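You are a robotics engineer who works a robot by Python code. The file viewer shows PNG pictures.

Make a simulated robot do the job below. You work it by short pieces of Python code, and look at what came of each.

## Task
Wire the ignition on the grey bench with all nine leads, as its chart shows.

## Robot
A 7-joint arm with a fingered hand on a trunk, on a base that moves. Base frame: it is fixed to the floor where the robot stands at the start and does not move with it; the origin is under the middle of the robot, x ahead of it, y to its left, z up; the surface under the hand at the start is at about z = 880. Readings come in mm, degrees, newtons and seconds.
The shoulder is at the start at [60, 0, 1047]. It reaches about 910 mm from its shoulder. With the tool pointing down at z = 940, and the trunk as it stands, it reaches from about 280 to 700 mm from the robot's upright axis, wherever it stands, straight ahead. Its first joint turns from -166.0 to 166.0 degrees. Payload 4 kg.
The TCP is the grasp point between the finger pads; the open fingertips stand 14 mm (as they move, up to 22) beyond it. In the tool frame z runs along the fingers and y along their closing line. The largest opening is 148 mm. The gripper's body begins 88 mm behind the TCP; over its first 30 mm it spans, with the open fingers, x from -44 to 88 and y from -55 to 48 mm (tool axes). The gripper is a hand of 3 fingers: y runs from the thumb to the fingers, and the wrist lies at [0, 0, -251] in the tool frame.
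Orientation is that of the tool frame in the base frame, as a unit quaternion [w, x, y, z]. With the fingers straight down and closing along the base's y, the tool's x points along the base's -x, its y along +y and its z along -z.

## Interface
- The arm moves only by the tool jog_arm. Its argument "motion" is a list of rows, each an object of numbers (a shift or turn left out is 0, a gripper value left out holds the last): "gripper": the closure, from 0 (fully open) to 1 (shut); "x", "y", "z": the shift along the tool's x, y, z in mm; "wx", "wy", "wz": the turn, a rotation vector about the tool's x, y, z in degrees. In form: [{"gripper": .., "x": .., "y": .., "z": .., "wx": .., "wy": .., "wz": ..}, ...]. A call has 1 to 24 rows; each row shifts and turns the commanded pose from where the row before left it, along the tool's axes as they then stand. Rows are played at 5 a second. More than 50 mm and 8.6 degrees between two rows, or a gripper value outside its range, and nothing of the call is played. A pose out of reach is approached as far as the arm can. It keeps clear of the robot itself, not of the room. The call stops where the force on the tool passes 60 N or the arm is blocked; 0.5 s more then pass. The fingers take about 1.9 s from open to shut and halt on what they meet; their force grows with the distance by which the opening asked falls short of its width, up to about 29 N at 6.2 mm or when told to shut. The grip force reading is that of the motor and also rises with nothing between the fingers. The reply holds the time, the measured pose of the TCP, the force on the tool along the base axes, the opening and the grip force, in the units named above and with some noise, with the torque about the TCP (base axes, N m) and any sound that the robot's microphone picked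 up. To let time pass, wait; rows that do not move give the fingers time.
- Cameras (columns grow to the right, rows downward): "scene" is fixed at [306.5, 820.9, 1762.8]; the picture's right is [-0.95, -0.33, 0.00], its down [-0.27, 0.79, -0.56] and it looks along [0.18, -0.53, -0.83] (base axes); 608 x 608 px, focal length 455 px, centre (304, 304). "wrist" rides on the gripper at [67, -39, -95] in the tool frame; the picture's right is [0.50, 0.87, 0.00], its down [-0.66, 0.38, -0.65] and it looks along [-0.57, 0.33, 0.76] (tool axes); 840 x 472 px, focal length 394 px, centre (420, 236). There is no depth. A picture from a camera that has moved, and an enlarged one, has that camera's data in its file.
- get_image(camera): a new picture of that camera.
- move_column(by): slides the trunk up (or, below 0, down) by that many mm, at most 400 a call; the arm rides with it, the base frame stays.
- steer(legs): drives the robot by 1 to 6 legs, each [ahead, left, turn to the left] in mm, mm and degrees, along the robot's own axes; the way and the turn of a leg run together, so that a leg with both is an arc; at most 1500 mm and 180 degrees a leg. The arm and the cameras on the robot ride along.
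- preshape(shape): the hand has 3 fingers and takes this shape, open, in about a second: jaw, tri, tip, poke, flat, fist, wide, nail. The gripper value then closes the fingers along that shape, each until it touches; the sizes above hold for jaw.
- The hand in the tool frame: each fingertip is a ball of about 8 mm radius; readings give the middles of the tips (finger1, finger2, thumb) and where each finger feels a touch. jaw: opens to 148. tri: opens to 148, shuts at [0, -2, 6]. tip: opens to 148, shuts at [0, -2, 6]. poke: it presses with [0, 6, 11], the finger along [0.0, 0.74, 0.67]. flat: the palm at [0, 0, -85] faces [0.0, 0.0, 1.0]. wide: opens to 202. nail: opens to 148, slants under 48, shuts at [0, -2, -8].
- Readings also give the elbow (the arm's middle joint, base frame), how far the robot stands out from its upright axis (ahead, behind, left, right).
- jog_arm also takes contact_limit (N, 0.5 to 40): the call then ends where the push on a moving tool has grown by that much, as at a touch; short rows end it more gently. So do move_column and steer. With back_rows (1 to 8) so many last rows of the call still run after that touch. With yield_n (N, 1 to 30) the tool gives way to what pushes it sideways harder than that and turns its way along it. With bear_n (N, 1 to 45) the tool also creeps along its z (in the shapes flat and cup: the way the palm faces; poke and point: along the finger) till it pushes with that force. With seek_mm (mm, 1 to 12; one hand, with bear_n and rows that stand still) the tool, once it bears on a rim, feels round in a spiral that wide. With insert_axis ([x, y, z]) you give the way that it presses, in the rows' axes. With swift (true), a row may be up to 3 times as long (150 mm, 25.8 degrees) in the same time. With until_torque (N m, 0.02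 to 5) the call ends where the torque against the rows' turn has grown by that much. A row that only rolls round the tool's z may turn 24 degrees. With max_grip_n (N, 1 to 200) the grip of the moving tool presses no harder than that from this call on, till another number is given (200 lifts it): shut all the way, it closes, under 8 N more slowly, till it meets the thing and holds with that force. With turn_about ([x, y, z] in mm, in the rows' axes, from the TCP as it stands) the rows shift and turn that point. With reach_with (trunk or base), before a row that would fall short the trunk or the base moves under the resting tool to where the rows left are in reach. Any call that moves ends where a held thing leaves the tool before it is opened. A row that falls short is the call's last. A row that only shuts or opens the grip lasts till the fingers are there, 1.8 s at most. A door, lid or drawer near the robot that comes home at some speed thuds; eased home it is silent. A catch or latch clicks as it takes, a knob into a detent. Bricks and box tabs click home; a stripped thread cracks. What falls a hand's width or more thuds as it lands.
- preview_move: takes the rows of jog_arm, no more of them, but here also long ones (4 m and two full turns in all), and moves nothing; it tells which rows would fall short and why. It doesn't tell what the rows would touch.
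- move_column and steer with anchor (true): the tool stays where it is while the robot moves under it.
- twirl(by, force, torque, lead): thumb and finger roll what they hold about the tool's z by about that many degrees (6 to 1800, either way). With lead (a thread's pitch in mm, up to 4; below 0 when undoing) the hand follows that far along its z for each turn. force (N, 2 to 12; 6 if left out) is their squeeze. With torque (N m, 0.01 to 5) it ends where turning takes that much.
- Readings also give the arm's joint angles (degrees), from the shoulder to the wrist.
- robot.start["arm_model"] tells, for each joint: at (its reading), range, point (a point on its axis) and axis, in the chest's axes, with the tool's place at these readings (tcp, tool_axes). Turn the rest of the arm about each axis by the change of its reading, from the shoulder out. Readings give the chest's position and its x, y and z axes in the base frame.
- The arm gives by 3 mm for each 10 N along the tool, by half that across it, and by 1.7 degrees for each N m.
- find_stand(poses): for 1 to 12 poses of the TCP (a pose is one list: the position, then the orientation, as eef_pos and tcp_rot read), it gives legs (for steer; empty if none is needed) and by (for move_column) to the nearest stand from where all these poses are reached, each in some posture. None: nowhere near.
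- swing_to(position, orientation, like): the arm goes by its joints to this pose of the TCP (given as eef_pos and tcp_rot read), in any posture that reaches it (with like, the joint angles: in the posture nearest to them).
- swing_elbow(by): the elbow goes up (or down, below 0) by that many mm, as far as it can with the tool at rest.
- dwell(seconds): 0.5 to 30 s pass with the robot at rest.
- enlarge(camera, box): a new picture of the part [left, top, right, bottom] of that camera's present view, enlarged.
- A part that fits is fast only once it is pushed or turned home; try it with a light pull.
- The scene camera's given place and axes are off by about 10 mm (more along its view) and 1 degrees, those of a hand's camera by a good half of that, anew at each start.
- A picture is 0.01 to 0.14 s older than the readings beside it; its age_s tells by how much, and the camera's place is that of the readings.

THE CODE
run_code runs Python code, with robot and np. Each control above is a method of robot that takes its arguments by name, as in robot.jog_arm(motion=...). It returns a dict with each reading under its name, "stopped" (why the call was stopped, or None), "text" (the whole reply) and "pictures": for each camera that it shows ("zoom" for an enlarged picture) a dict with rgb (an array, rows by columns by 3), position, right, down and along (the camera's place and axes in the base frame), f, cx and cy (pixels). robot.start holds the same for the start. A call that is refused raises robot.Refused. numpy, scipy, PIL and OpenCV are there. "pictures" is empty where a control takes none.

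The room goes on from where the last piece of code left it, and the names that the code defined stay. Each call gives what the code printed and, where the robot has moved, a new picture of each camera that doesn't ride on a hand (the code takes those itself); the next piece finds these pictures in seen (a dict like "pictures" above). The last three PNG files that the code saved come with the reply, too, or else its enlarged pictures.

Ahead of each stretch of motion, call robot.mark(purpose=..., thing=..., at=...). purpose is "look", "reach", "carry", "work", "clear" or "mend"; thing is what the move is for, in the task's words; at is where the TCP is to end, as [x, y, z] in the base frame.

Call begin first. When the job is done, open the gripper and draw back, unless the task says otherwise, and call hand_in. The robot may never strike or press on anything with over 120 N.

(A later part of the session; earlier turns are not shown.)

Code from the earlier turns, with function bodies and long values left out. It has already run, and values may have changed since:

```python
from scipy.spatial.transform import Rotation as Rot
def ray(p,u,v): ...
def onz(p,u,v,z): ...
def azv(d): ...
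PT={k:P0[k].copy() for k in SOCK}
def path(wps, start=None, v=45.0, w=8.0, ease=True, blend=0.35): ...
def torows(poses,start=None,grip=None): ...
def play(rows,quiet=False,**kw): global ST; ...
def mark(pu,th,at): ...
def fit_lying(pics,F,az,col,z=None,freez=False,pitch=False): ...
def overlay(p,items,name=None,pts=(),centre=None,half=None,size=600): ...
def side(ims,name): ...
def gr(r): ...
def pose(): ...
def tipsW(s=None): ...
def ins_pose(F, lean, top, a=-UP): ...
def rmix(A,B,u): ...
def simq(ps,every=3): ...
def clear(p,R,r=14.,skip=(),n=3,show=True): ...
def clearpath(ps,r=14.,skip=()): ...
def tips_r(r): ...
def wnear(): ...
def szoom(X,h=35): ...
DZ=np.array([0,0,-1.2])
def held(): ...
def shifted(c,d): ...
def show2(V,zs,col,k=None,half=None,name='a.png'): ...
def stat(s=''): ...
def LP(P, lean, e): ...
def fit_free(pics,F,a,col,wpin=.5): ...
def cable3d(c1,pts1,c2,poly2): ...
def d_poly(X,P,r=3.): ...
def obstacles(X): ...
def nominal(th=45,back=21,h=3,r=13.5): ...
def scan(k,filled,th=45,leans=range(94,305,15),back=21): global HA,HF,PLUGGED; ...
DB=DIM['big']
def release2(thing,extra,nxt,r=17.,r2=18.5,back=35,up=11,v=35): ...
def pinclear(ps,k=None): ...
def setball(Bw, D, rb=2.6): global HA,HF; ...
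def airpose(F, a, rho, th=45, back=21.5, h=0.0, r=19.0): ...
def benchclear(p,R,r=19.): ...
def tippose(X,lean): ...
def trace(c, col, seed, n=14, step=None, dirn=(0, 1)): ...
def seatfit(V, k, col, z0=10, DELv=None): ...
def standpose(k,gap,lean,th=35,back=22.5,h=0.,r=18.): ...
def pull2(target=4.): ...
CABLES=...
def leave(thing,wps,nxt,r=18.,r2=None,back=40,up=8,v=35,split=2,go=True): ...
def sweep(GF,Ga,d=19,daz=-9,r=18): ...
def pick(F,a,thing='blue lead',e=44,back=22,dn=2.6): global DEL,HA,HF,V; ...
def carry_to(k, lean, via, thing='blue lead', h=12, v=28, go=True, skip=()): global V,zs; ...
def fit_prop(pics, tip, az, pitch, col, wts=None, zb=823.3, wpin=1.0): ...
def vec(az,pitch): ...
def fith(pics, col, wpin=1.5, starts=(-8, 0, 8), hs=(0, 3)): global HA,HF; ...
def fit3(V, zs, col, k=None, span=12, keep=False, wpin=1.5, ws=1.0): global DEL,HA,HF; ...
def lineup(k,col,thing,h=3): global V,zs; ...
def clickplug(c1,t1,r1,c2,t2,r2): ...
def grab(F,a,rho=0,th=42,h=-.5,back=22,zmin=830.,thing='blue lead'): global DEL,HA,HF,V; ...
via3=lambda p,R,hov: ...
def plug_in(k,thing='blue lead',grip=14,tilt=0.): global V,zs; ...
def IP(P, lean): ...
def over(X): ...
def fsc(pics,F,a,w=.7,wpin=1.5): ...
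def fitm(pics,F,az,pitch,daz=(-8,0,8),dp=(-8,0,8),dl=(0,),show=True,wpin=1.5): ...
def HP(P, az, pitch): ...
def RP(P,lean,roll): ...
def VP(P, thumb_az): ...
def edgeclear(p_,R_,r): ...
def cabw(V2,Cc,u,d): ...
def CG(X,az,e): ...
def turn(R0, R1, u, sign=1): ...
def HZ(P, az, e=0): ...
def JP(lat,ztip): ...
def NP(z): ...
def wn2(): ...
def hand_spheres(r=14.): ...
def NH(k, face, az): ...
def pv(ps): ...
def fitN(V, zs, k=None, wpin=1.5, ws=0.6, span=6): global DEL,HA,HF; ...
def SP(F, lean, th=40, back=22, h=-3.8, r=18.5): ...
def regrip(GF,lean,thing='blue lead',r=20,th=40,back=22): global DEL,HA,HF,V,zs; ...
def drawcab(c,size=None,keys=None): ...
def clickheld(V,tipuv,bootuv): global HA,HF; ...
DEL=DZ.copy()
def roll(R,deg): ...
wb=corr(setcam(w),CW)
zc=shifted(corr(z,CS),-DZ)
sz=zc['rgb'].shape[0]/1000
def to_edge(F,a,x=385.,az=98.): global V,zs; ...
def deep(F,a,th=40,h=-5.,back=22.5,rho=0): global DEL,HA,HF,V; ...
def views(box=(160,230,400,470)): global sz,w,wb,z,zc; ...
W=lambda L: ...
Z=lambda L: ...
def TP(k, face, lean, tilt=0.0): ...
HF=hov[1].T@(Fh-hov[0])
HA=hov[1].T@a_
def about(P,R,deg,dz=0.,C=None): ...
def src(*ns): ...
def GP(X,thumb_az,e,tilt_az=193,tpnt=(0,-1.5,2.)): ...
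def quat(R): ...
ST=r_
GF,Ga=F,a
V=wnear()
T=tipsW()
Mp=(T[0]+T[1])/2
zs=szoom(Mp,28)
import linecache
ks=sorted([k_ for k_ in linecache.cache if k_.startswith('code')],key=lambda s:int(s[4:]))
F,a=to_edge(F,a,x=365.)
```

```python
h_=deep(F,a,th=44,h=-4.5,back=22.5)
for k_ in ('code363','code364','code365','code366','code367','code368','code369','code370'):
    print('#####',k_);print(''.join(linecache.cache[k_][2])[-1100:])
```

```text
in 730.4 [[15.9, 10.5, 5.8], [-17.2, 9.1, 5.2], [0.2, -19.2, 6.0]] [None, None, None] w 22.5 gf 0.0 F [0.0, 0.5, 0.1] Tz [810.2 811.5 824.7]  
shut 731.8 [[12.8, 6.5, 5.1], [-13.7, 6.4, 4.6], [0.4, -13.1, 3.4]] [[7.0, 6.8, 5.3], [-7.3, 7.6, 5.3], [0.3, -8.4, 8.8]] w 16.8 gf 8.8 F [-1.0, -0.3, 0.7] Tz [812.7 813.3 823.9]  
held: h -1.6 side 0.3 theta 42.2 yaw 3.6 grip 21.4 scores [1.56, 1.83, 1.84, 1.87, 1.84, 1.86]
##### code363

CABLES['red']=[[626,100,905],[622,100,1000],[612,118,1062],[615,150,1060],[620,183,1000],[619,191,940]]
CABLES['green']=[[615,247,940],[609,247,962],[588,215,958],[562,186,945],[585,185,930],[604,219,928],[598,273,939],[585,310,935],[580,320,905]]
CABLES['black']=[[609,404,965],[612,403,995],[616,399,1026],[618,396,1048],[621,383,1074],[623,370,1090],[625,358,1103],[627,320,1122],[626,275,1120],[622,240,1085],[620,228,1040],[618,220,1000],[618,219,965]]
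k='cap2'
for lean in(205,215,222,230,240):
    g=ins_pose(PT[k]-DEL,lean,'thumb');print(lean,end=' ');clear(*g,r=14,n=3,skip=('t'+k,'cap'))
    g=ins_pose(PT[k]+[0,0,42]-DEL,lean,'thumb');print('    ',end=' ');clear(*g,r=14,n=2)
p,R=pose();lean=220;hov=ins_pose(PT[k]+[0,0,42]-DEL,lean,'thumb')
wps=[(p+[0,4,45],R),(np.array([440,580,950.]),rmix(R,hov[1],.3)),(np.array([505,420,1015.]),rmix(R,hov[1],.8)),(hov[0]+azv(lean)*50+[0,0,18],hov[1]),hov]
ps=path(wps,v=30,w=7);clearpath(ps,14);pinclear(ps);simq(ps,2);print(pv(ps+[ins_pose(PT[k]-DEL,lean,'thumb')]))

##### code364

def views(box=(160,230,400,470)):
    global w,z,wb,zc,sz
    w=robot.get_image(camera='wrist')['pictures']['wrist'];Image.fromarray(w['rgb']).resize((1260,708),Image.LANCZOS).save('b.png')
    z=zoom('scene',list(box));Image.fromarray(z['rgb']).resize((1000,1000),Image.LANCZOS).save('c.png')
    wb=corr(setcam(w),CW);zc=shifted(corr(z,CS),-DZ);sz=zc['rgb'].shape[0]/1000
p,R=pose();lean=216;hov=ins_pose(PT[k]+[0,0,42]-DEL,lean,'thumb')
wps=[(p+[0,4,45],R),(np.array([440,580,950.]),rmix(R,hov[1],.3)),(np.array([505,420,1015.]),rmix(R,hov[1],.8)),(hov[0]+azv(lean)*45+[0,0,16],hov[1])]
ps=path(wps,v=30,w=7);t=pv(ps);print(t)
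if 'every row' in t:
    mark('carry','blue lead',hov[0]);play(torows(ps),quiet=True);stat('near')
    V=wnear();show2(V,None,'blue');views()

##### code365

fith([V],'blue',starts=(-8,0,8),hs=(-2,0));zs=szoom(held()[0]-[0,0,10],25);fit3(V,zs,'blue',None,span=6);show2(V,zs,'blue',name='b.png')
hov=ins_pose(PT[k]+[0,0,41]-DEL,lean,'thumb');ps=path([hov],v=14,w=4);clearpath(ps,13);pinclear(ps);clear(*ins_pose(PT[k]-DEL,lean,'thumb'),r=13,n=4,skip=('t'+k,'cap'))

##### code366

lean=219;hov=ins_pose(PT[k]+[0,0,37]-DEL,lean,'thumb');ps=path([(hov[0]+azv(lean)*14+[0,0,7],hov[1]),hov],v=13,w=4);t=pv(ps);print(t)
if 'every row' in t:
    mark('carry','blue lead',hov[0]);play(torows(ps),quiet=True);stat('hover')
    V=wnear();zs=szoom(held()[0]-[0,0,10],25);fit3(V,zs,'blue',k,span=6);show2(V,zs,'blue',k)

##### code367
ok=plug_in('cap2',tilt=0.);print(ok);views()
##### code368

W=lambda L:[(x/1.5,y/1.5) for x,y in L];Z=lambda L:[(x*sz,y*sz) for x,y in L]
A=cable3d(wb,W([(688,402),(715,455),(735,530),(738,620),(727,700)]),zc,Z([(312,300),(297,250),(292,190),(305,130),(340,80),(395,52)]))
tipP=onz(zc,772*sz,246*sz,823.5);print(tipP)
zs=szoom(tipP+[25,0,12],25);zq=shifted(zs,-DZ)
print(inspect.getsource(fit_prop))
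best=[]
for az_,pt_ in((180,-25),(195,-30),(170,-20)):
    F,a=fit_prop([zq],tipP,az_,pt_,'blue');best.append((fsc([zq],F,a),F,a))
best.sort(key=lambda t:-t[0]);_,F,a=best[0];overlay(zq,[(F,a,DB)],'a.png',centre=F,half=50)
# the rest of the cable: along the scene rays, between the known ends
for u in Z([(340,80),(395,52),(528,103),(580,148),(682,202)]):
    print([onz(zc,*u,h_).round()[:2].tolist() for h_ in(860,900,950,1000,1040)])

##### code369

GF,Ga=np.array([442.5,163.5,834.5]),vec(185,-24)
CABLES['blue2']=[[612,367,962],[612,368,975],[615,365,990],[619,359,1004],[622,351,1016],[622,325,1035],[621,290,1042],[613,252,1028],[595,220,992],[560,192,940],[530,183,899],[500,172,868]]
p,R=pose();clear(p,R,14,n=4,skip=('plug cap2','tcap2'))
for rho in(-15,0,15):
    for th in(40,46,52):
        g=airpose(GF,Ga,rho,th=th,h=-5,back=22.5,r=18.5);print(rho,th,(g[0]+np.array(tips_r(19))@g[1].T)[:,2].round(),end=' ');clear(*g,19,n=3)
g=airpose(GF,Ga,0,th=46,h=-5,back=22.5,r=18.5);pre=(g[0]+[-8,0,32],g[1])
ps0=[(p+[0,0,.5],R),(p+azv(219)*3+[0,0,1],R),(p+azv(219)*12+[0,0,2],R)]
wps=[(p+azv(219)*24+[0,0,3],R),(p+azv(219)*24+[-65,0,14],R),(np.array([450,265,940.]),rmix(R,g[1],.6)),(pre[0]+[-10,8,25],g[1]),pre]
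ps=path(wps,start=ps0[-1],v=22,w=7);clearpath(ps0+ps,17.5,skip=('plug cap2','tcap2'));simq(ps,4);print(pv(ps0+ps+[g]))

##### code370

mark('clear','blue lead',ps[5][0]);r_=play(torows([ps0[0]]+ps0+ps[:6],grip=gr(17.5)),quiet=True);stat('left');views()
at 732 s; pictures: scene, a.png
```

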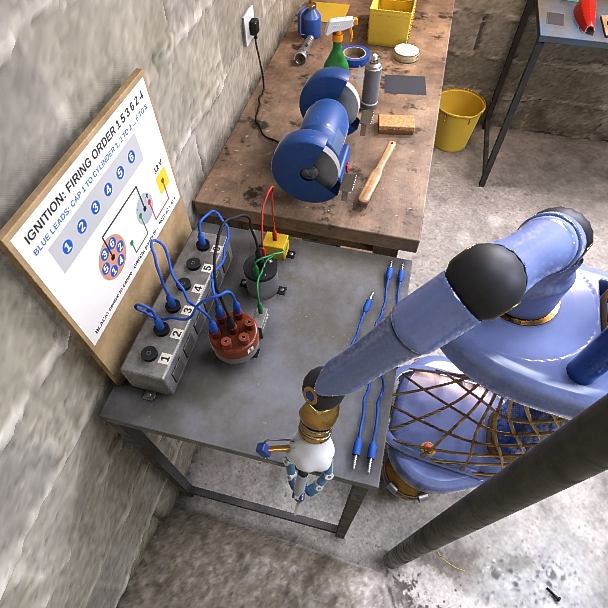

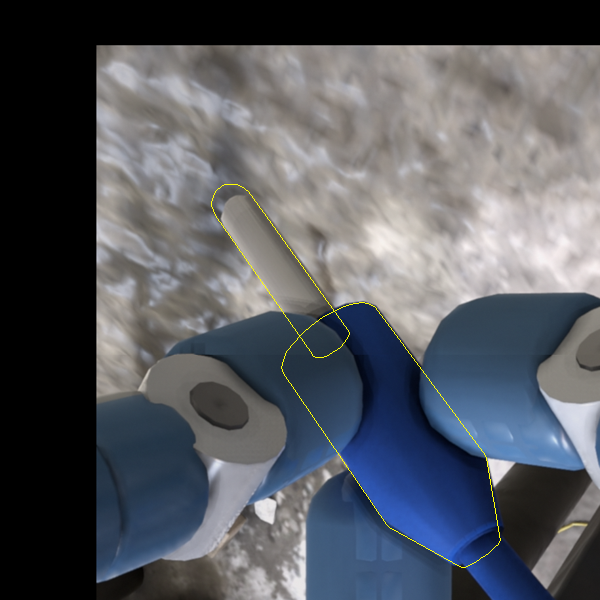

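```python
stat();print(pose()[0])
k='cap4'
for lean in(175,185,195,205,215,225):
    g=ins_pose(PT[k]-DEL,lean,'thumb');print(lean,end=' ');clear(*g,r=14,n=3,skip=('t'+k,'cap'))
    g=ins_pose(PT[k]+[0,0,42]-DEL,lean,'thumb');print('    ',end=' ');clear(*g,r=14,n=2)
p,R=pose();lean=200;hov=ins_pose(PT[k]+[0,0,42]-DEL,lean,'thumb')
wps=[(p+[0,4,45],R),(np.array([425,585,945.]),rmix(R,hov[1],.3)),(np.array([485,440,1010.]),rmix(R,hov[1],.8)),(hov[0]+azv(lean)*45+[0,0,16],hov[1])]
ps=path(wps,v=30,w=7);clearpath(ps,14);pinclear(ps);simq(ps,2);print(pv(ps+[hov,ins_pose(PT[k]-DEL,lean,'thumb')]))
```

```text
731.8 [[12.8, 6.5, 5.1], [-13.7, 6.4, 4.6], [0.4, -13.1, 3.4]] [[7.0, 6.8, 5.3], [-7.3, 7.6, 5.3], [0.3, -8.4, 8.8]] w 16.8 gf 8.8 F [-1.0, -0.3, 0.7] Tz [812.7 813.3 823.9]  
[369.1 649.8 820.4]
175 [(13.6, 'plug capc', 'f1-tip'), (16.9, 'plug cap2', 'f2-tip'), (19.3, 'cable black', 'f1-tip')]
     [(22.5, 'cable blue2', 'f2-tip'), (22.7, 'cable black', 'f1-tip')]
185 [(14.1, 'plug cap2', 'f2-tip'), (16.9, 'plug capc', 'f1-tip'), (18.9, 'tcap1', 'f1-tip')]
     [(20.3, 'cable blue2', 'f2-tip'), (24.6, 'cable black', 'f1-tip')]
195 [(11.0, 'plug cap2', 'f2-tip'), (14.6, 'cable blue2', 'f2-tip'), (18.8, 'tcap1', 'f1-tip')]
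     [(17.1, 'cable blue2', 'f2-tip'), (26.7, 'cable black', 'f1-tip')]
205 [(8.2, 'plug cap2', 'f2-tip'), (10.1, 'cable blue2', 'f2-tip'), (19.0, 'tcap1', 'f1-tip')]
     [(14.0, 'cable blue2', 'f2-tip'), (28.3, 'plug cap2', 'f2-tip')]
215 [(5.0, 'plug cap2', 'f2-tip'), (5.9, 'cable blue2', 'f2-tip'), (19.5, 'tcap1', 'f1-tip')]
     [(10.4, 'cable blue2', 'f2-tip'), (27.5, 'cable black', 'f2-tip')]
225 [(1.4, 'plug cap2', 'f2-tip'), (2.3, 'cable blue2', 'f2-tip'), (19.0, 'plug capc', 'f2-tip')]
     [(6.3, 'cable blue2', 'f2-tip'), (25.4, 'cable black', 'f2-tip')]
clearance [208, 211, 206, 197, 188, 181, 177, 174, 168, 156, 143, 131, 120, 113, 107, 102, 98, 94, 82, 71, 65, 62]
[(61.9, 'cable blue2', 'f2-tip'), (71.3, 'plug cap2', 'f2-tip'), (73.9, 'tcap4', 'thumb-tip')]
pin clearance [299, 298, 285, 270, 254, 238, 223, 208, 193, 179, 165, 152, 140, 127, 116, 105, 92, 77, 64, 52, 44, 42]
[369.1 651.1 835. ] [-64.  56. -22.  98.  90.  34.  65.] 0.0 elbow [ 188.8  434.5 1308. ] wrist [ 368.7  527.5 1053.5] cam [436.3 637.6 936.7]
[378.6 642.1 878.9] [-67.  51. -27.  98.  79.  36.  70.] 0.0 elbow [ 171.6  425.6 1334.4] wrist [ 375.2  527.9 1102.4] cam [440.2 638.9 984.8]
[398.2 618.  906.9] [-70.  48. -33.  98.  68.  38.  67.] 0.0 elbow [ 160.1  419.5 1349.3] wrist [ 385.4  522.9 1138.8] cam [ 444.9  634.5 1019. ]
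[417.2 593.1 933.4] [-72.  45. -37.  98.  59.  39.  61.] 0.0 elbow [ 149.9  412.1 1363.3] wrist [ 390.6  515.7 1170.7] cam [ 444.9  626.8 1048. ]
[432.8 565.3 953.3] [-73.  42. -40. 101.  52.  37.  53.] 0.0 elbow [ 141.1  402.5 1377.4] wrist [ 389.1  502.9 1192.4] cam [ 438.8  612.4 1066.3]
[445.7 534.9 967.4] [-74.  39. -42. 105.  46.  32.  43.] 0.0 elbow [ 133.8  389.7 1392.2] wrist [ 382.3  484.3 1205. ] cam [ 428.3  590.9 1075.1]
[458.4 504.3 981.2] [-74.  35. -42. 109.  41.  26.  33.] 0.0 elbow [ 128.6  372.9 1407.9] wrist [ 373.9  461.3 1213.6] cam [ 417.3  564.3 1079.9]
[471.  473.8 994.9] [-73.  30. -41. 115.  36.  19.  21.] 0.0 elbow [ 126.9  350.9 1424. ] wrist [ 365.4  433.9 1219. ] cam [ 407.3  532.5 1081.6]
[ 485.   442.1 1006.6] [-68.  25. -37. 120.  30.  10.   9.] 0.0 elbow [ 132.5  321.8 1439.2] wrist [ 359.2  400.8 1219.8] cam [ 401.   494.5 1079. ]
[ 506.1  404.6 1007.4] [-49.  21. -21. 125.  21.  -1.  -2.] 0.0 elbow [ 158.4  280.1 1448.8] wrist [ 362.4  357.2 1207.6] cam [ 405.4  445.8 1063.9]
[ 526.1  371.  1004.9] [-30.  21.  -7. 128.   5. -10.  -4.] 0.0 elbow [ 182.4  245.2 1449.5] wrist [ 369.6  315.2 1193. ] cam [ 414.6  399.5 1047.4]
[ 529.6  365.1 1004.4] [-27.  21.  -5. 128.   2. -11.  -4.] 0.0 elbow [ 186.1  239.8 1449. ] wrist [ 371.2  307.4 1190.4] cam [ 416.7  391.  1044.5]
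every row is in reach
at 732 s; pictures: scene
```

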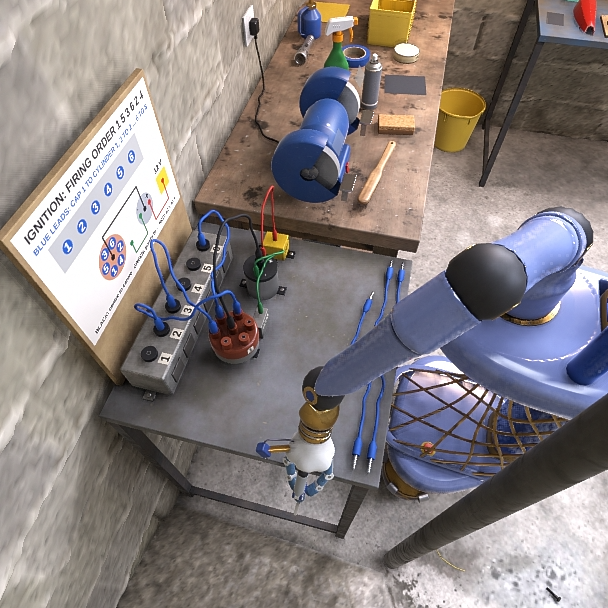

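```python
p,R=pose();lean=205;hov=ins_pose(PT[k]+[0,0,42]-DEL,lean,'thumb')
Rn=hov[1]@Rot.from_rotvec([0,0,0]).as_matrix()
wps=[(p+[0,4,45],R),(np.array([428,585,945.]),rmix(R,hov[1],.3)),(np.array([490,440,1010.]),rmix(R,hov[1],.8)),(hov[0]+azv(lean)*42+[0,0,16],hov[1])]
ps=path(wps,v=30,w=7);t=pv(ps);print(t)
if 'every row' in t:
    mark('carry','blue lead (to cap tower 4)',hov[0]);play(torows(ps),quiet=True);stat('near');print(ST['joint angles'])
    V=wnear();show2(V,None,'blue');views()
```

```text
every row is in reach
near 737.2 [[11.1, 6.3, 4.8], [-13.7, 6.4, 4.6], [-0.6, -10.7, 4.4]] [[6.9, 5.8, 4.7], [-8.3, 5.5, 4.9], [0.2, -6.3, 7.3]] w 14.7 gf 8.9 F [1.0, -1.4, -0.5] Tz [1006.6 1008.4  996.2]  
[-6.4, 21.8, 15.5, 127.6, 7.5, -11.2, -19.8]
at 737 s; pictures: scene, a.png, b.png, c.png
```

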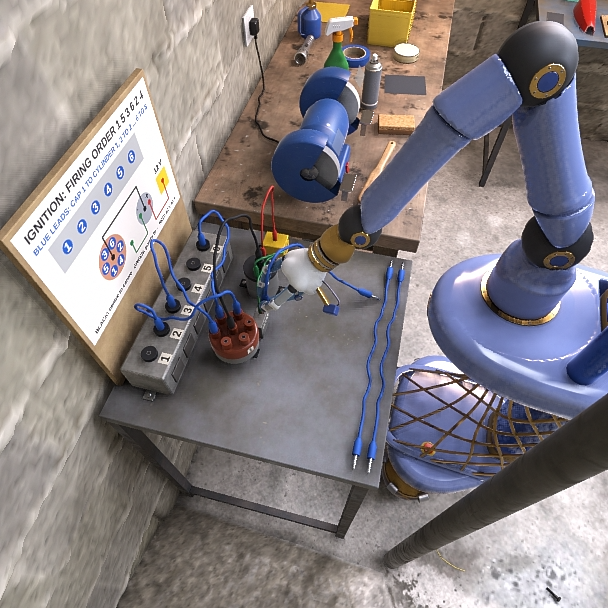

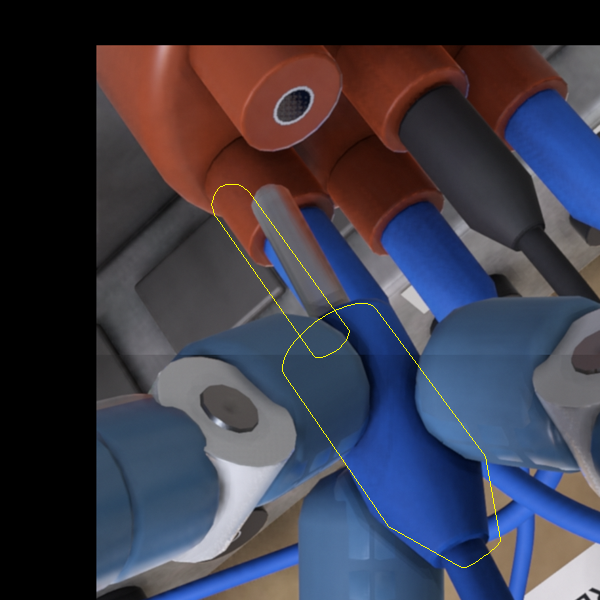

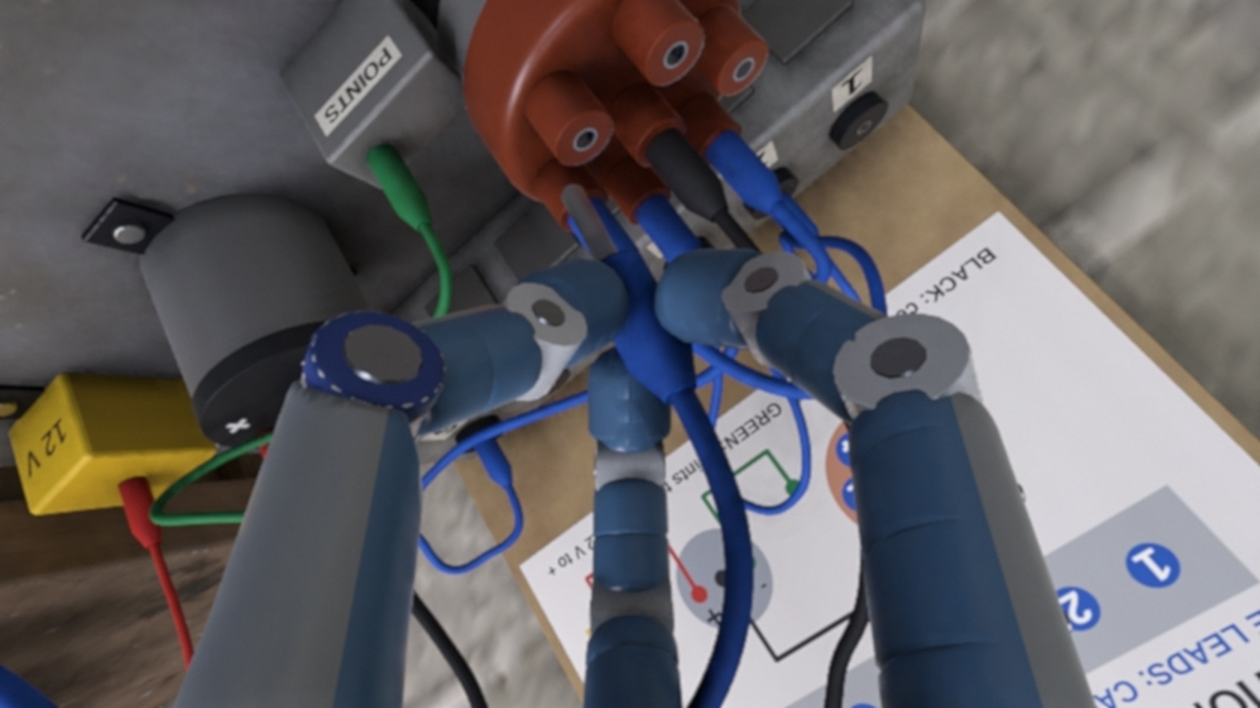

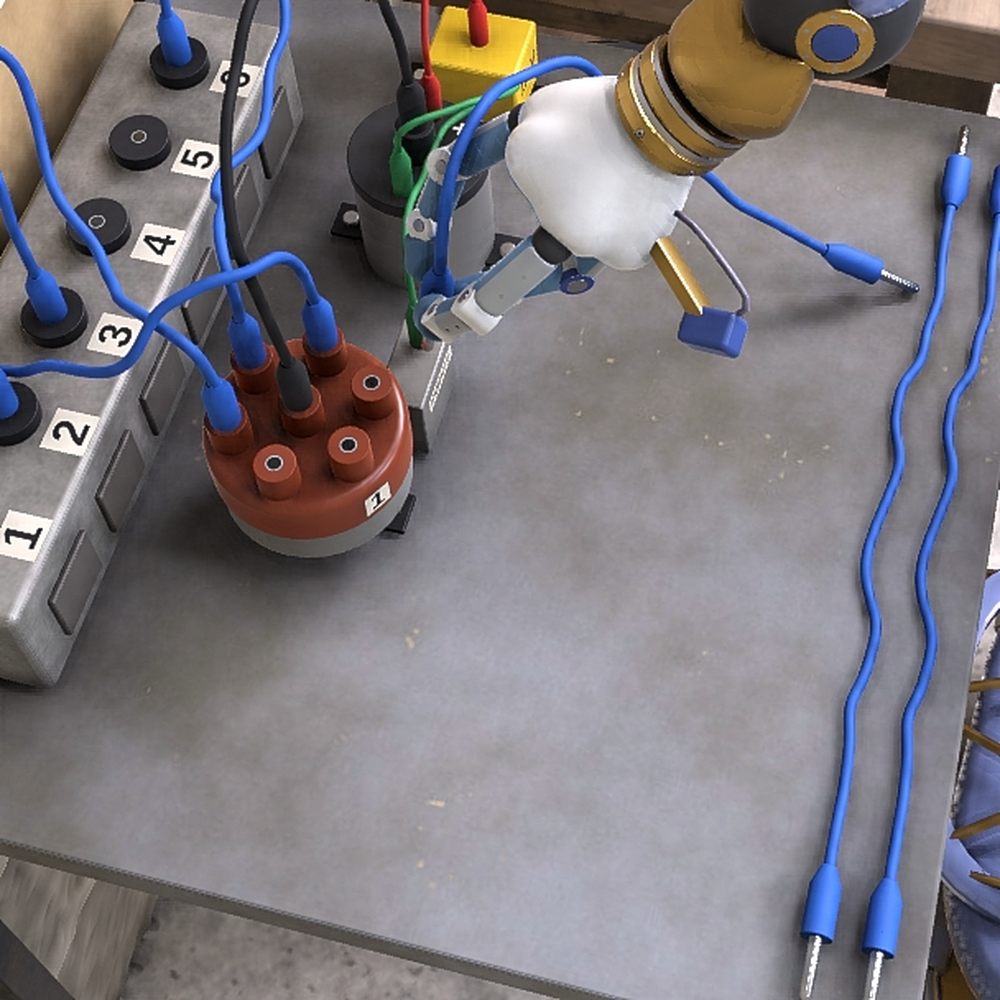

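```python
fith([V],'blue',starts=(-8,0,8,14),hs=(-2,0));HF0,HA0=HF.copy(),HA.copy();show2(V,None,'blue',name='c.png')
zs=szoom(held()[0]-[0,0,10],25);fit3(V,zs,'blue',None,span=6);show2(V,zs,'blue',name='b.png')
hov=ins_pose(PT[k]+[0,0,41]-DEL,lean,'thumb');ps=path([hov],v=14,w=4);clearpath(ps,13);pinclear(ps);clear(*ins_pose(PT[k]-DEL,lean,'thumb'),r=13,n=4,skip=('t'+k,'cap'));simq(ps,2)
```

```text
held: h -1.5 side 0.5 theta 34.1 yaw 5.7 grip 21.9 scores [1.74, 1.78, 1.79, 1.92, 1.92, 1.88, 1.91, 1.92]
fit: change [-0.4, 0.1, 1.1, -0.5, 1.8, 0.6] scores [2.319999933242798, 1.6699999570846558] [3.96, 3.38, 2.71, 3.95, 3.58] theta 32.3 grip 22.8 off [0.0, -1.1, -0.8] DEL [ 0.6 -0.1 -1.4] | tip [548.8 371.3 954. ] tilt [8.4, 6.3]
clearance [52, 39, 26, 16, 12]
[(11.7, 'cable blue2', 'f2-tip'), (29.3, 'cable black', 'f2-tip'), (29.9, 'plug cap2', 'f2-tip')]
pin clearance [29, 21, 14, 11, 9]
[(7.1, 'plug cap2', 'f2-tip'), (7.8, 'cable blue2', 'f2-tip'), (19.9, 'tcap1', 'f1-tip'), (22.7, 'plug capc', 'f2-tip')]
[ 539.5  365.9 1004.3] [ -8.  23.  14. 125.   8.  -8. -21.] 0.0 elbow [ 206.4  202.9 1445.1] wrist [ 389.8  296.6 1193.5] cam [ 425.2  381.8 1045.7]
[560.5 375.8 995. ] [-16.  26.   6. 116.   8.   3. -21.] 0.0 elbow [ 221.6  224.3 1433.3] wrist [ 429.4  314.5 1200.1] cam [ 449.4  390.6 1044.6]
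[571.  380.7 990.3] [-18.  29.   3. 111.   7.   8. -21.] 0.0 elbow [ 230.6  234.3 1425.5] wrist [ 449.6  324.1 1202.5] cam [ 461.8  395.2 1044. ]
at 737 s; pictures: c.png, b.png
```

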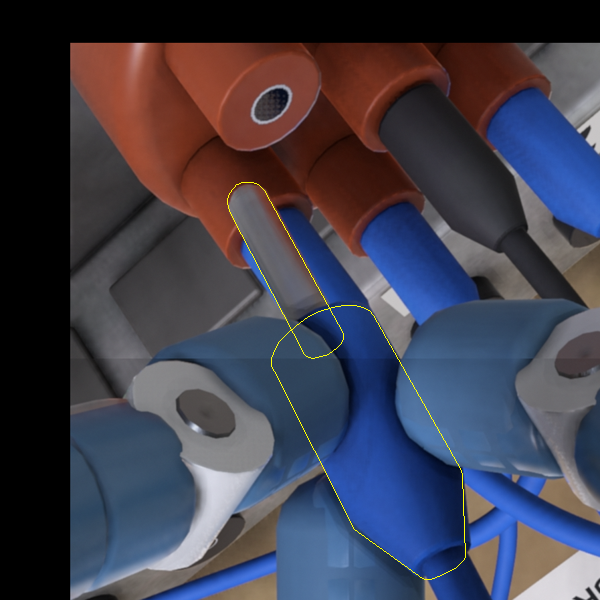

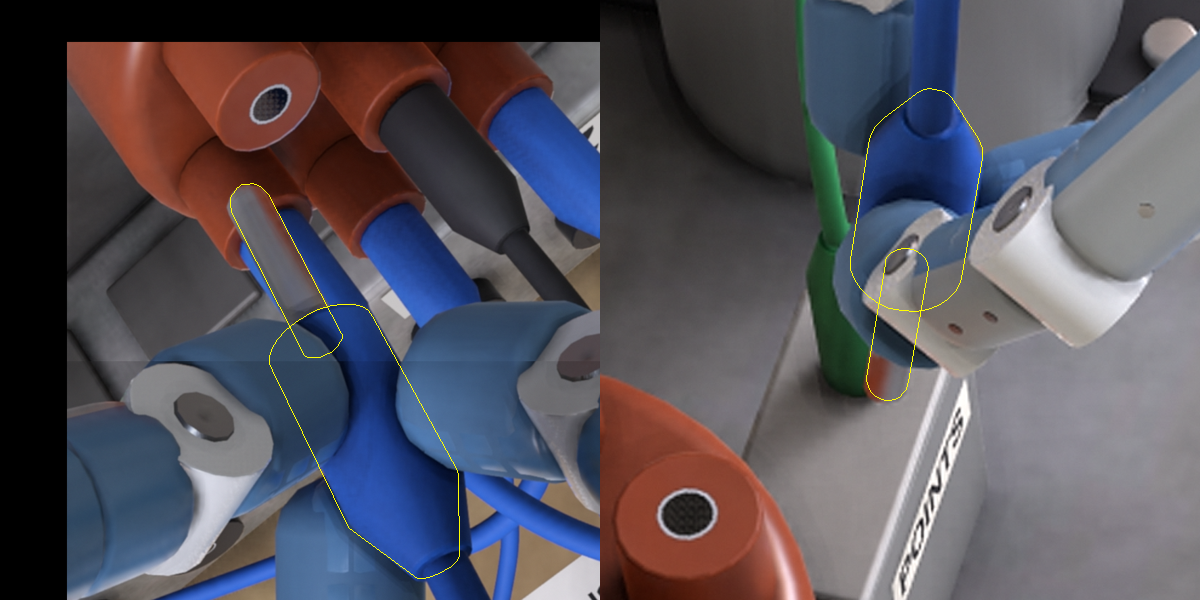

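```python
lean=200;hov=ins_pose(PT[k]+[0,0,37]-DEL,lean,'thumb');ps=path([(hov[0]+azv(lean)*14+[0,0,7],hov[1]),hov],v=13,w=4);t=pv(ps);print(t)
if 'every row' in t:
    mark('carry','blue lead (to cap tower 4)',hov[0]);play(torows(ps),quiet=True);stat('hover')
    V=wnear();zs=szoom(held()[0]-[0,0,10],25);HF0,HA0=HF.copy(),HA.copy();fit3(V,zs,'blue',k,span=6);show2(V,zs,'blue',k)
```

```text
every row is in reach
hover 738.7 [[11.1, 6.3, 4.8], [-13.7, 6.4, 4.6], [-0.6, -10.7, 4.4]] [[7.2, 6.1, 5.0], [-7.6, 6.0, 5.0], [0.0, -5.9, 7.0]] w 14.5 gf 9.2 F [-0.4, 0.4, -0.5] Tz [983.6 986.1 976.2]  
cap4 ring 0.93 [-1.7 -0.5  0. ]
fit: change [0.3, -0.2, -0.5, 0.8, -0.7, 0.5] scores [1.9700000286102295, 1.350000023841858] [3.12, 3.28, 3.31, 2.52] theta 33.1 grip 22.3 off [0.3, -1.3, -0.8] DEL [ 1.2  0.6 -0.7] | tip [-2.   0.3  7.3] tilt [-1.3, 0.2]
at 739 s; pictures: scene, a.png
```

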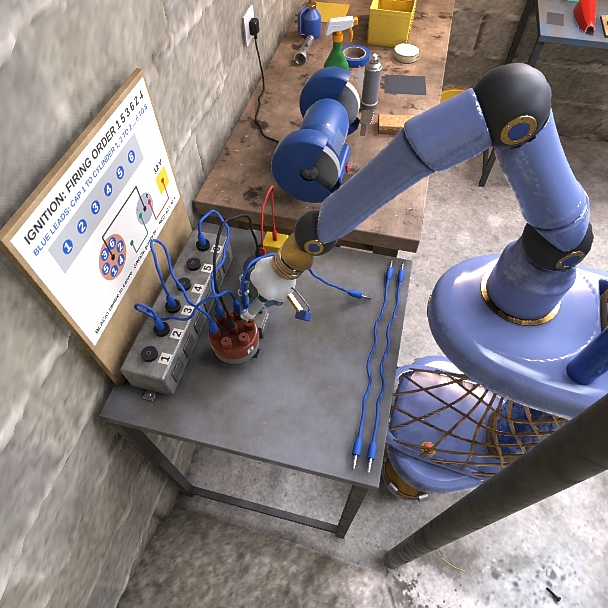

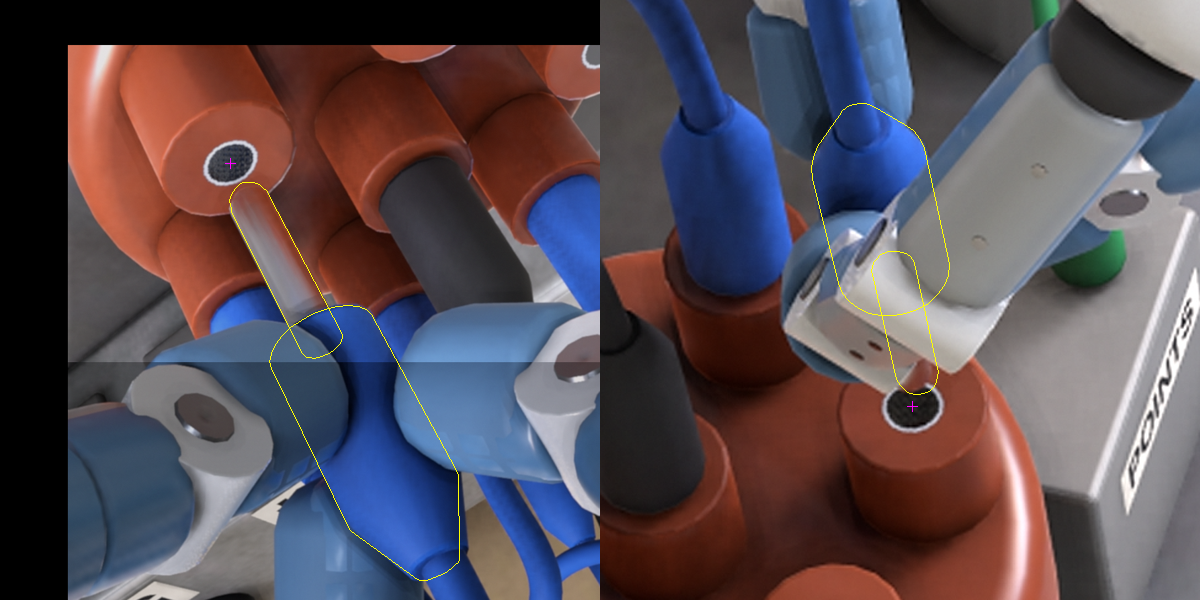

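```python
ok=plug_in('cap4',tilt=0.);print(ok);views()
```

```text
tip from hole [  0.9   0.3 -10.3] [-0.3, 0.9, 3.0] 
  down 20.3 F [-3.9, -0.7, 12.2] gf 13.6 heard: snap 
 742.5 [[12.7, 7.9, 4.7], [-12.8, 6.5, 4.2], [-0.5, -8.6, 3.2]] [[6.5, 6.7, 5.4], [-8.3, 6.2, 5.2], [0.1, -3.2, 6.4]] w 15.1 gf 13.6 F [-3.9, -0.7, 12.2] Tz [946.6 948.6 940.3]  heard: snap
  pull: up 0.5 F [-0.9, -0.1, -6.0] [-0.55, -0.52, -5.37]  
True
at 744 s; pictures: scene, a.png, b.png, c.png
```

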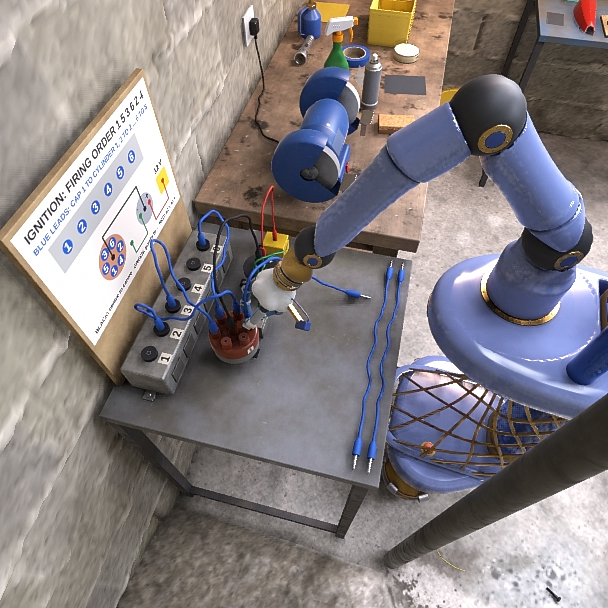

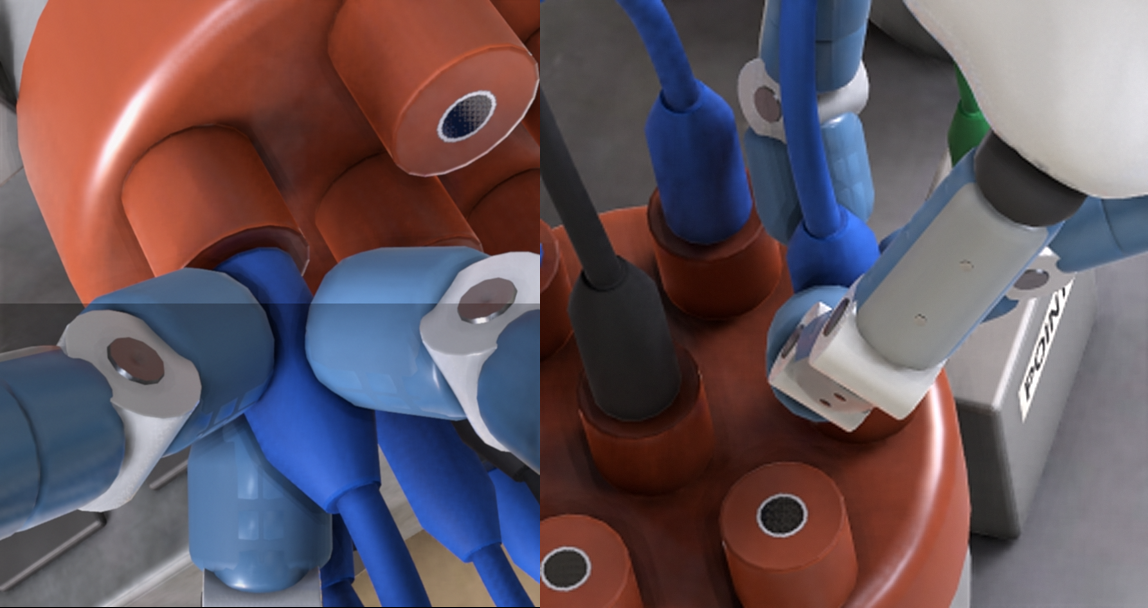

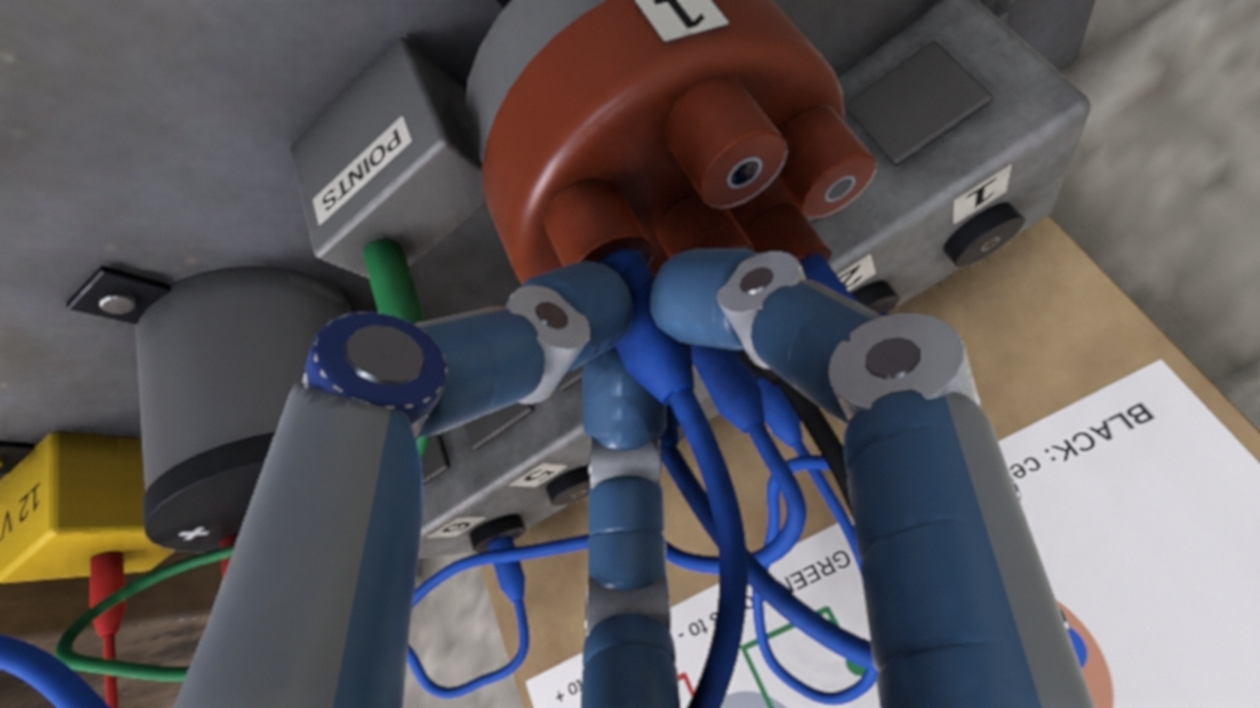

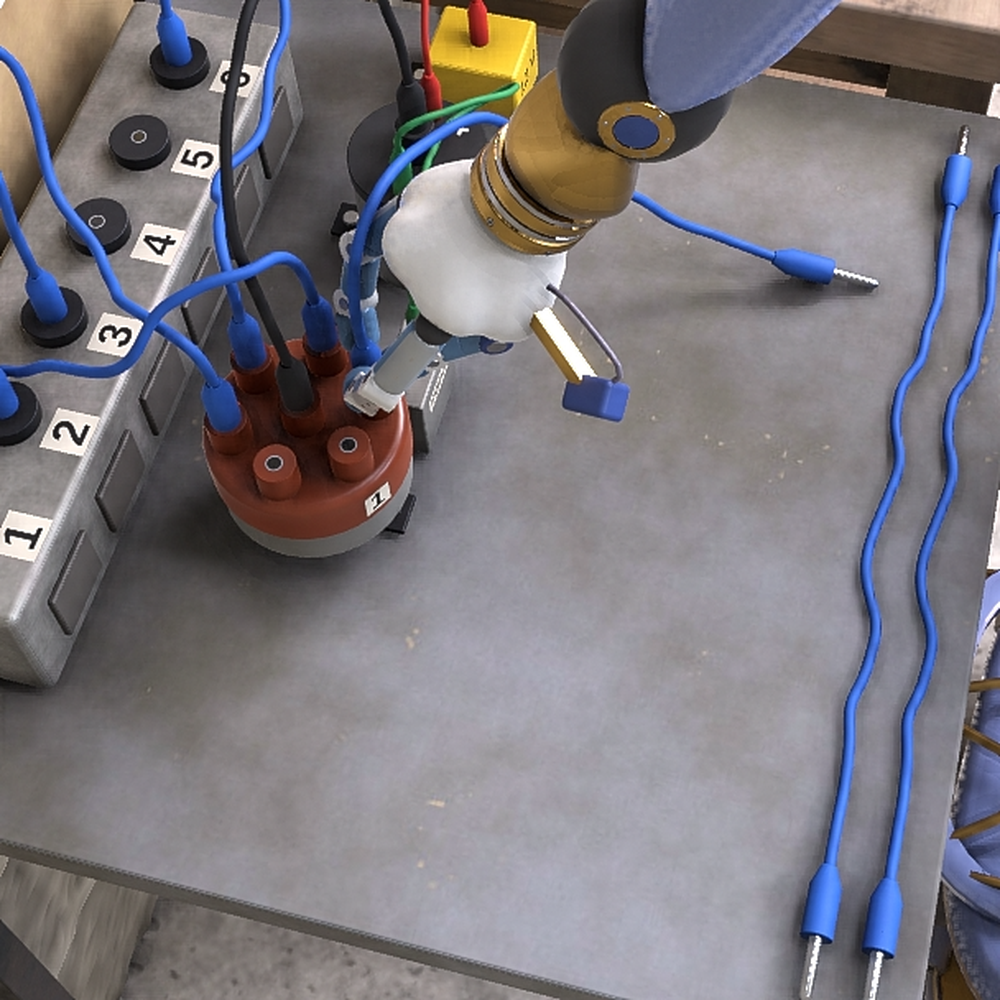

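```python
A=cable3d(wb,W([(682,398),(710,460),(733,550),(730,630),(710,700)]),zc,Z([(366,345),(356,310),(353,260),(365,210),(395,165),(440,130),(480,118),(505,122)]))
tipP=onz(zc,875*sz,284*sz,823.5);print(tipP)
zs=szoom(tipP+[25,0,12],25);zq=shifted(zs,-DZ)
best=[]
for az_,pt_ in((180,-25),(185,-12),(170,-20)):
    F,a=fit_prop([zq],tipP,az_,pt_,'blue');best.append((fsc([zq],F,a),F,a))
best.sort(key=lambda t:-t[0]);_,F,a=best[0];overlay(zq,[(F,a,DB)],'a.png',centre=F,half=50)
for u in Z([(395,165),(440,130),(490,119),(636,197),(670,222),(720,238),(775,258)]):
    print([onz(zc,*u,h_).round()[:2].tolist() for h_ in(830,860,900,950,1000,1040)])
for u in W([(10,648),(90,700)]):
    o,d=ray(wb,*u);print([(o+d*t).round().tolist() for t in(80,100,120,140)])
print(wb['position'],pose())
```

```text
[576.5 383.3 962.5] 0.1
[578.1 382.2 976.8] 0.1
[581.  377.2 994.4] 0.3
[ 583.6  369.1 1007.2] 0.0
[ 584.3  358.8 1017. ] 0.2
[350.8 170.5 823.5]
blue face [377.5 173.5 828.3] az 187.7 pitch -10.5 scores [2.1, 2.16, 2.16]
blue face [377.9 174.7 830. ] az 190.6 pitch -14.3 scores [2.16, 2.16, 1.62]
blue face [377.7 169.9 823.2] az 179.9 pitch 0.2 scores [0.61, 1.55, 1.99]
[[655.0, 179.0], [644.0, 200.0], [629.0, 228.0], [610.0, 264.0], [591.0, 299.0], [575.0, 327.0]]
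[[639.0, 144.0], [628.0, 167.0], [613.0, 196.0], [595.0, 233.0], [577.0, 270.0], [562.0, 300.0]]
[[612.0, 126.0], [602.0, 149.0], [588.0, 180.0], [572.0, 218.0], [555.0, 256.0], [542.0, 286.0]]
[[505.0, 157.0], [499.0, 179.0], [490.0, 208.0], [479.0, 244.0], [468.0, 281.0], [459.0, 310.0]]
[[480.0, 169.0], [474.0, 190.0], [466.0, 219.0], [457.0, 255.0], [447.0, 290.0], [439.0, 319.0]]
[[447.0, 171.0], [443.0, 192.0], [436.0, 221.0], [429.0, 257.0], [421.0, 292.0], [414.0, 321.0]]
[[412.0, 175.0], [408.0, 196.0], [404.0, 225.0], [398.0, 260.0], [392.0, 296.0], [387.0, 324.0]]
[[488.0, 337.0, 981.0], [496.0, 319.0, 976.0], [504.0, 302.0, 970.0], [512.0, 284.0, 964.0]]
[[494.0, 338.0, 987.0], [503.0, 320.0, 983.0], [512.0, 303.0, 979.0], [521.0, 286.0, 975.0]]
[ 457.   406.7 1003.7] (array([572.6, 380.3, 948. ]), array([[-0.5,  0.7,  0.5],
       [ 0.9,  0.4,  0.2],
       [-0.1,  0.5, -0.8]]))
at 744 s; pictures: a.png
```

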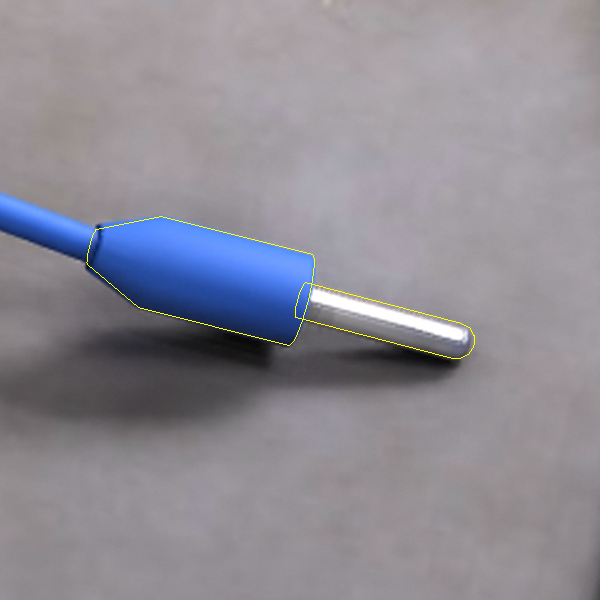

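```python
GF,Ga=np.array([377.7,174,829.2]),vec(189,-12.5)
CABLES['blue4']=[[577,383,962],[578,382,977],[581,377,994],[584,369,1007],[584,357,1018],[580,325,1028],[567,290,1020],[548,262,995],[515,232,935],[490,205,890],[445,186,848],[414,180,837]]
p,R=pose();clear(p,R,14,n=4,skip=('plug cap4','tcap4'))
for rho in(-10,0,10):
    for th in(42,46):
        g=airpose(GF,Ga,rho,th=th,h=-4.5,back=22.5,r=18.5);print(rho,th,(g[0]+np.array(tips_r(19))@g[1].T)[:,2].round(),end=' ');clear(*g,19,n=3)
g=airpose(GF,Ga,0,th=44,h=-4.5,back=22.5,r=18.5);pre=(g[0]+[-8,0,32],g[1])
ps0=[(p+[0,0,.5],R),(p+azv(200)*3+[0,0,0],R),(p+azv(200)*12+[0,0,0],R)]
wps=[(p+azv(200)*24+[0,0,0],R),(p+azv(200)*24+[-65,8,2],R),(np.array([405,300,930.]),rmix(R,g[1],.55)),(pre[0]+[-14,10,25],g[1]),pre]
ps=path(wps,start=ps0[-1],v=22,w=7);clearpath(ps0+ps,17.5,skip=('plug cap4','tcap4'));simq(ps,3);print(pv(ps0+ps+[g]))
for q_ in (ps0+ps)[:10]: clear(*q_,17.5,skip=('plug cap4','tcap4'),n=2)
```

```text
[(-3.6, 'cable blue4', 'f2-prox'), (6.3, 'plug cap2', 'f2-tip'), (7.2, 'cable blue2', 'f2-tip'), (18.6, 'tcap1', 'f1-tip')]
-10 42 [832. 827. 846.] [(12.5, 'cable blue4', 'f1-tip'), (22.6, 'cable red', 'wrist'), (33.3, 'cable green', 'wrist')]
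-10 46 [832. 827. 844.] [(12.5, 'cable blue4', 'f1-tip'), (36.5, 'cable red', 'wrist'), (46.9, 'cable green', 'wrist')]
0 42 [830. 830. 846.] [(12.5, 'cable blue4', 'f1-tip'), (36.2, 'cable red', 'wrist'), (36.7, 'cable green', 'wrist')]
0 46 [830. 830. 844.] [(12.5, 'cable blue4', 'f1-tip'), (49.9, 'cable green', 'wrist'), (50.4, 'cable red', 'wrist')]
10 42 [827. 832. 846.] [(6.9, 'cable blue4', 'wrist'), (38.6, 'cable black', 'wrist'), (43.6, 'cable green', 'wrist')]
10 46 [827. 832. 844.] [(12.4, 'cable blue4', 'f1-tip'), (54.9, 'cable black', 'wrist'), (56.2, 'cable green', 'wrist')]
clearance [-4, -2, 4, 12, 24, 39, 57, 71, 71, 69, 68, 67, 65, 62, 60, 59, 55, 50, 42, 31, 26]
[(-4.2, 'cable blue4', 'f2-prox'), (4.7, 'plug cap2', 'f2-tip'), (5.2, 'cable blue2', 'f2-tip')]
[551.3 372.8 948. ] [-25.  31.  -3. 117.  14.   0. -21.] 0.0 elbow [ 236.8  256.2 1415.3] wrist [ 426.7  327.2 1161. ] cam [ 444.   396.7 1002.2]
[489.9 376.4 949.1] [-32.  25.  -7. 127.  17.  -3. -20.] 0.0 elbow [ 201.3  263.8 1434.5] wrist [ 369.4  332.8 1164.9] cam [ 383.8  401.3 1005.4]
[444.7 339.8 939.9] [-38.  25. -16. 125.  16.  19. -15.] 0.0 elbow [ 191.4  269.3 1437.7] wrist [ 387.5  321.7 1183.6] cam [ 361.4  378.6 1021.1]
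[407.4 293.8 927.9] [-34.  29. -19. 119.  15.  39. -13.] 0.0 elbow [ 215.9  270.7 1423.9] wrist [ 427.2  297.9 1178.1] cam [ 356.9  346.7 1026.4]
[387.8 237.1 911.5] [-27.  37. -20. 111.  14.  55. -15.] 0.0 elbow [ 261.3  266.6 1392.6] wrist [ 473.9  253.8 1146.7] cam [ 369.6  300.1 1015.1]
[378.3 183.9 889.2] [-21.  48. -21. 103.  12.  66. -17.] 0.0 elbow [ 309.7  255.2 1345.9] wrist [ 515.1  205.6 1098.5] cam [387.5 253.2 989.9]
[388.  176.9 871.8] [-19.  51. -21. 100.  13.  65. -17.] 0.0 elbow [ 322.1  252.3 1329.8] wrist [ 524.8  198.6 1081.1] cam [397.2 246.2 972.5]
every row is in reach
[(-4.2, 'cable blue4', 'f2-prox'), (4.7, 'plug cap2', 'f2-tip')]
[(-1.5, 'cable blue4', 'f2-prox'), (7.5, 'plug cap2', 'f2-tip')]
[(4.2, 'cable blue4', 'f2-prox'), (15.8, 'plug cap2', 'f2-tip')]
[(11.5, 'cable blue4', 'f2-prox'), (25.9, 'plug cap2', 'f2-tip')]
[(23.9, 'cable blue4', 'f2-tip'), (38.6, 'tcap1', 'f1-tip')]
[(39.0, 'cable blue4', 'f2-tip'), (51.1, 'cap', 'f2-tip')]
[(56.8, 'cable blue4', 'f2-tip'), (63.7, 'cap', 'f2-tip')]
[(71.3, 'cable blue4', 'f2-mid'), (77.3, 'cap', 'f2-tip')]
[(71.2, 'cable blue4', 'f2-mid'), (92.4, 'cap', 'f2-tip')]
[(69.0, 'cable blue4', 'f2-mid'), (103.5, 'cable green', 'f2-tip')]
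at 744 s; pictures: scene
```

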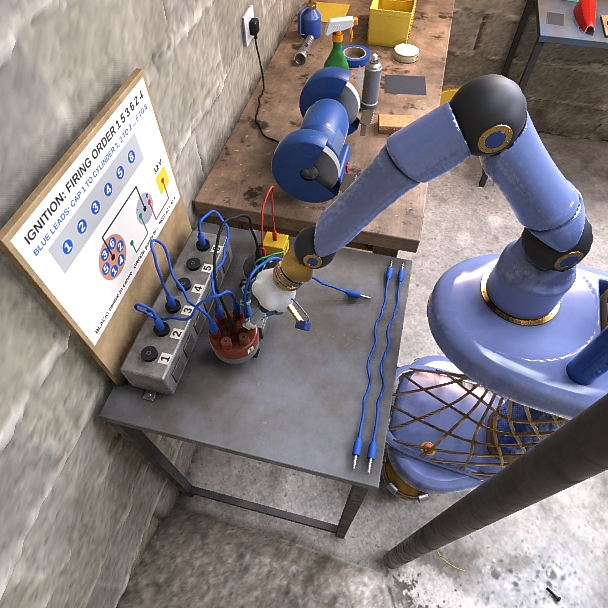

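```python
mark('clear','blue lead',ps[5][0]);r_=play(torows([ps0[0]]+ps0+ps[:7],grip=gr(17.5)),quiet=True);stat('left');views();print(pose()[0])
tipP=onz(zc,875*sz,284*sz,823.5)
zs=szoom(tipP+[25,0,12],30);zq=shifted(zs,-DZ);overlay(zq,[(GF,Ga,DB)],'a.png',centre=GF,half=60)
```

```text
left 747.6 [[15.0, 8.0, 5.9], [-15.0, 9.2, 5.0], [0.1, -18.2, 6.2]] [None, None, None] w 18.8 gf 0.1 F [0.5, -0.5, -0.2] Tz [936.1 938.1 930. ]  
[445.9 340.3 940.4]
at 748 s; pictures: scene, b.png, c.png, a.png
```

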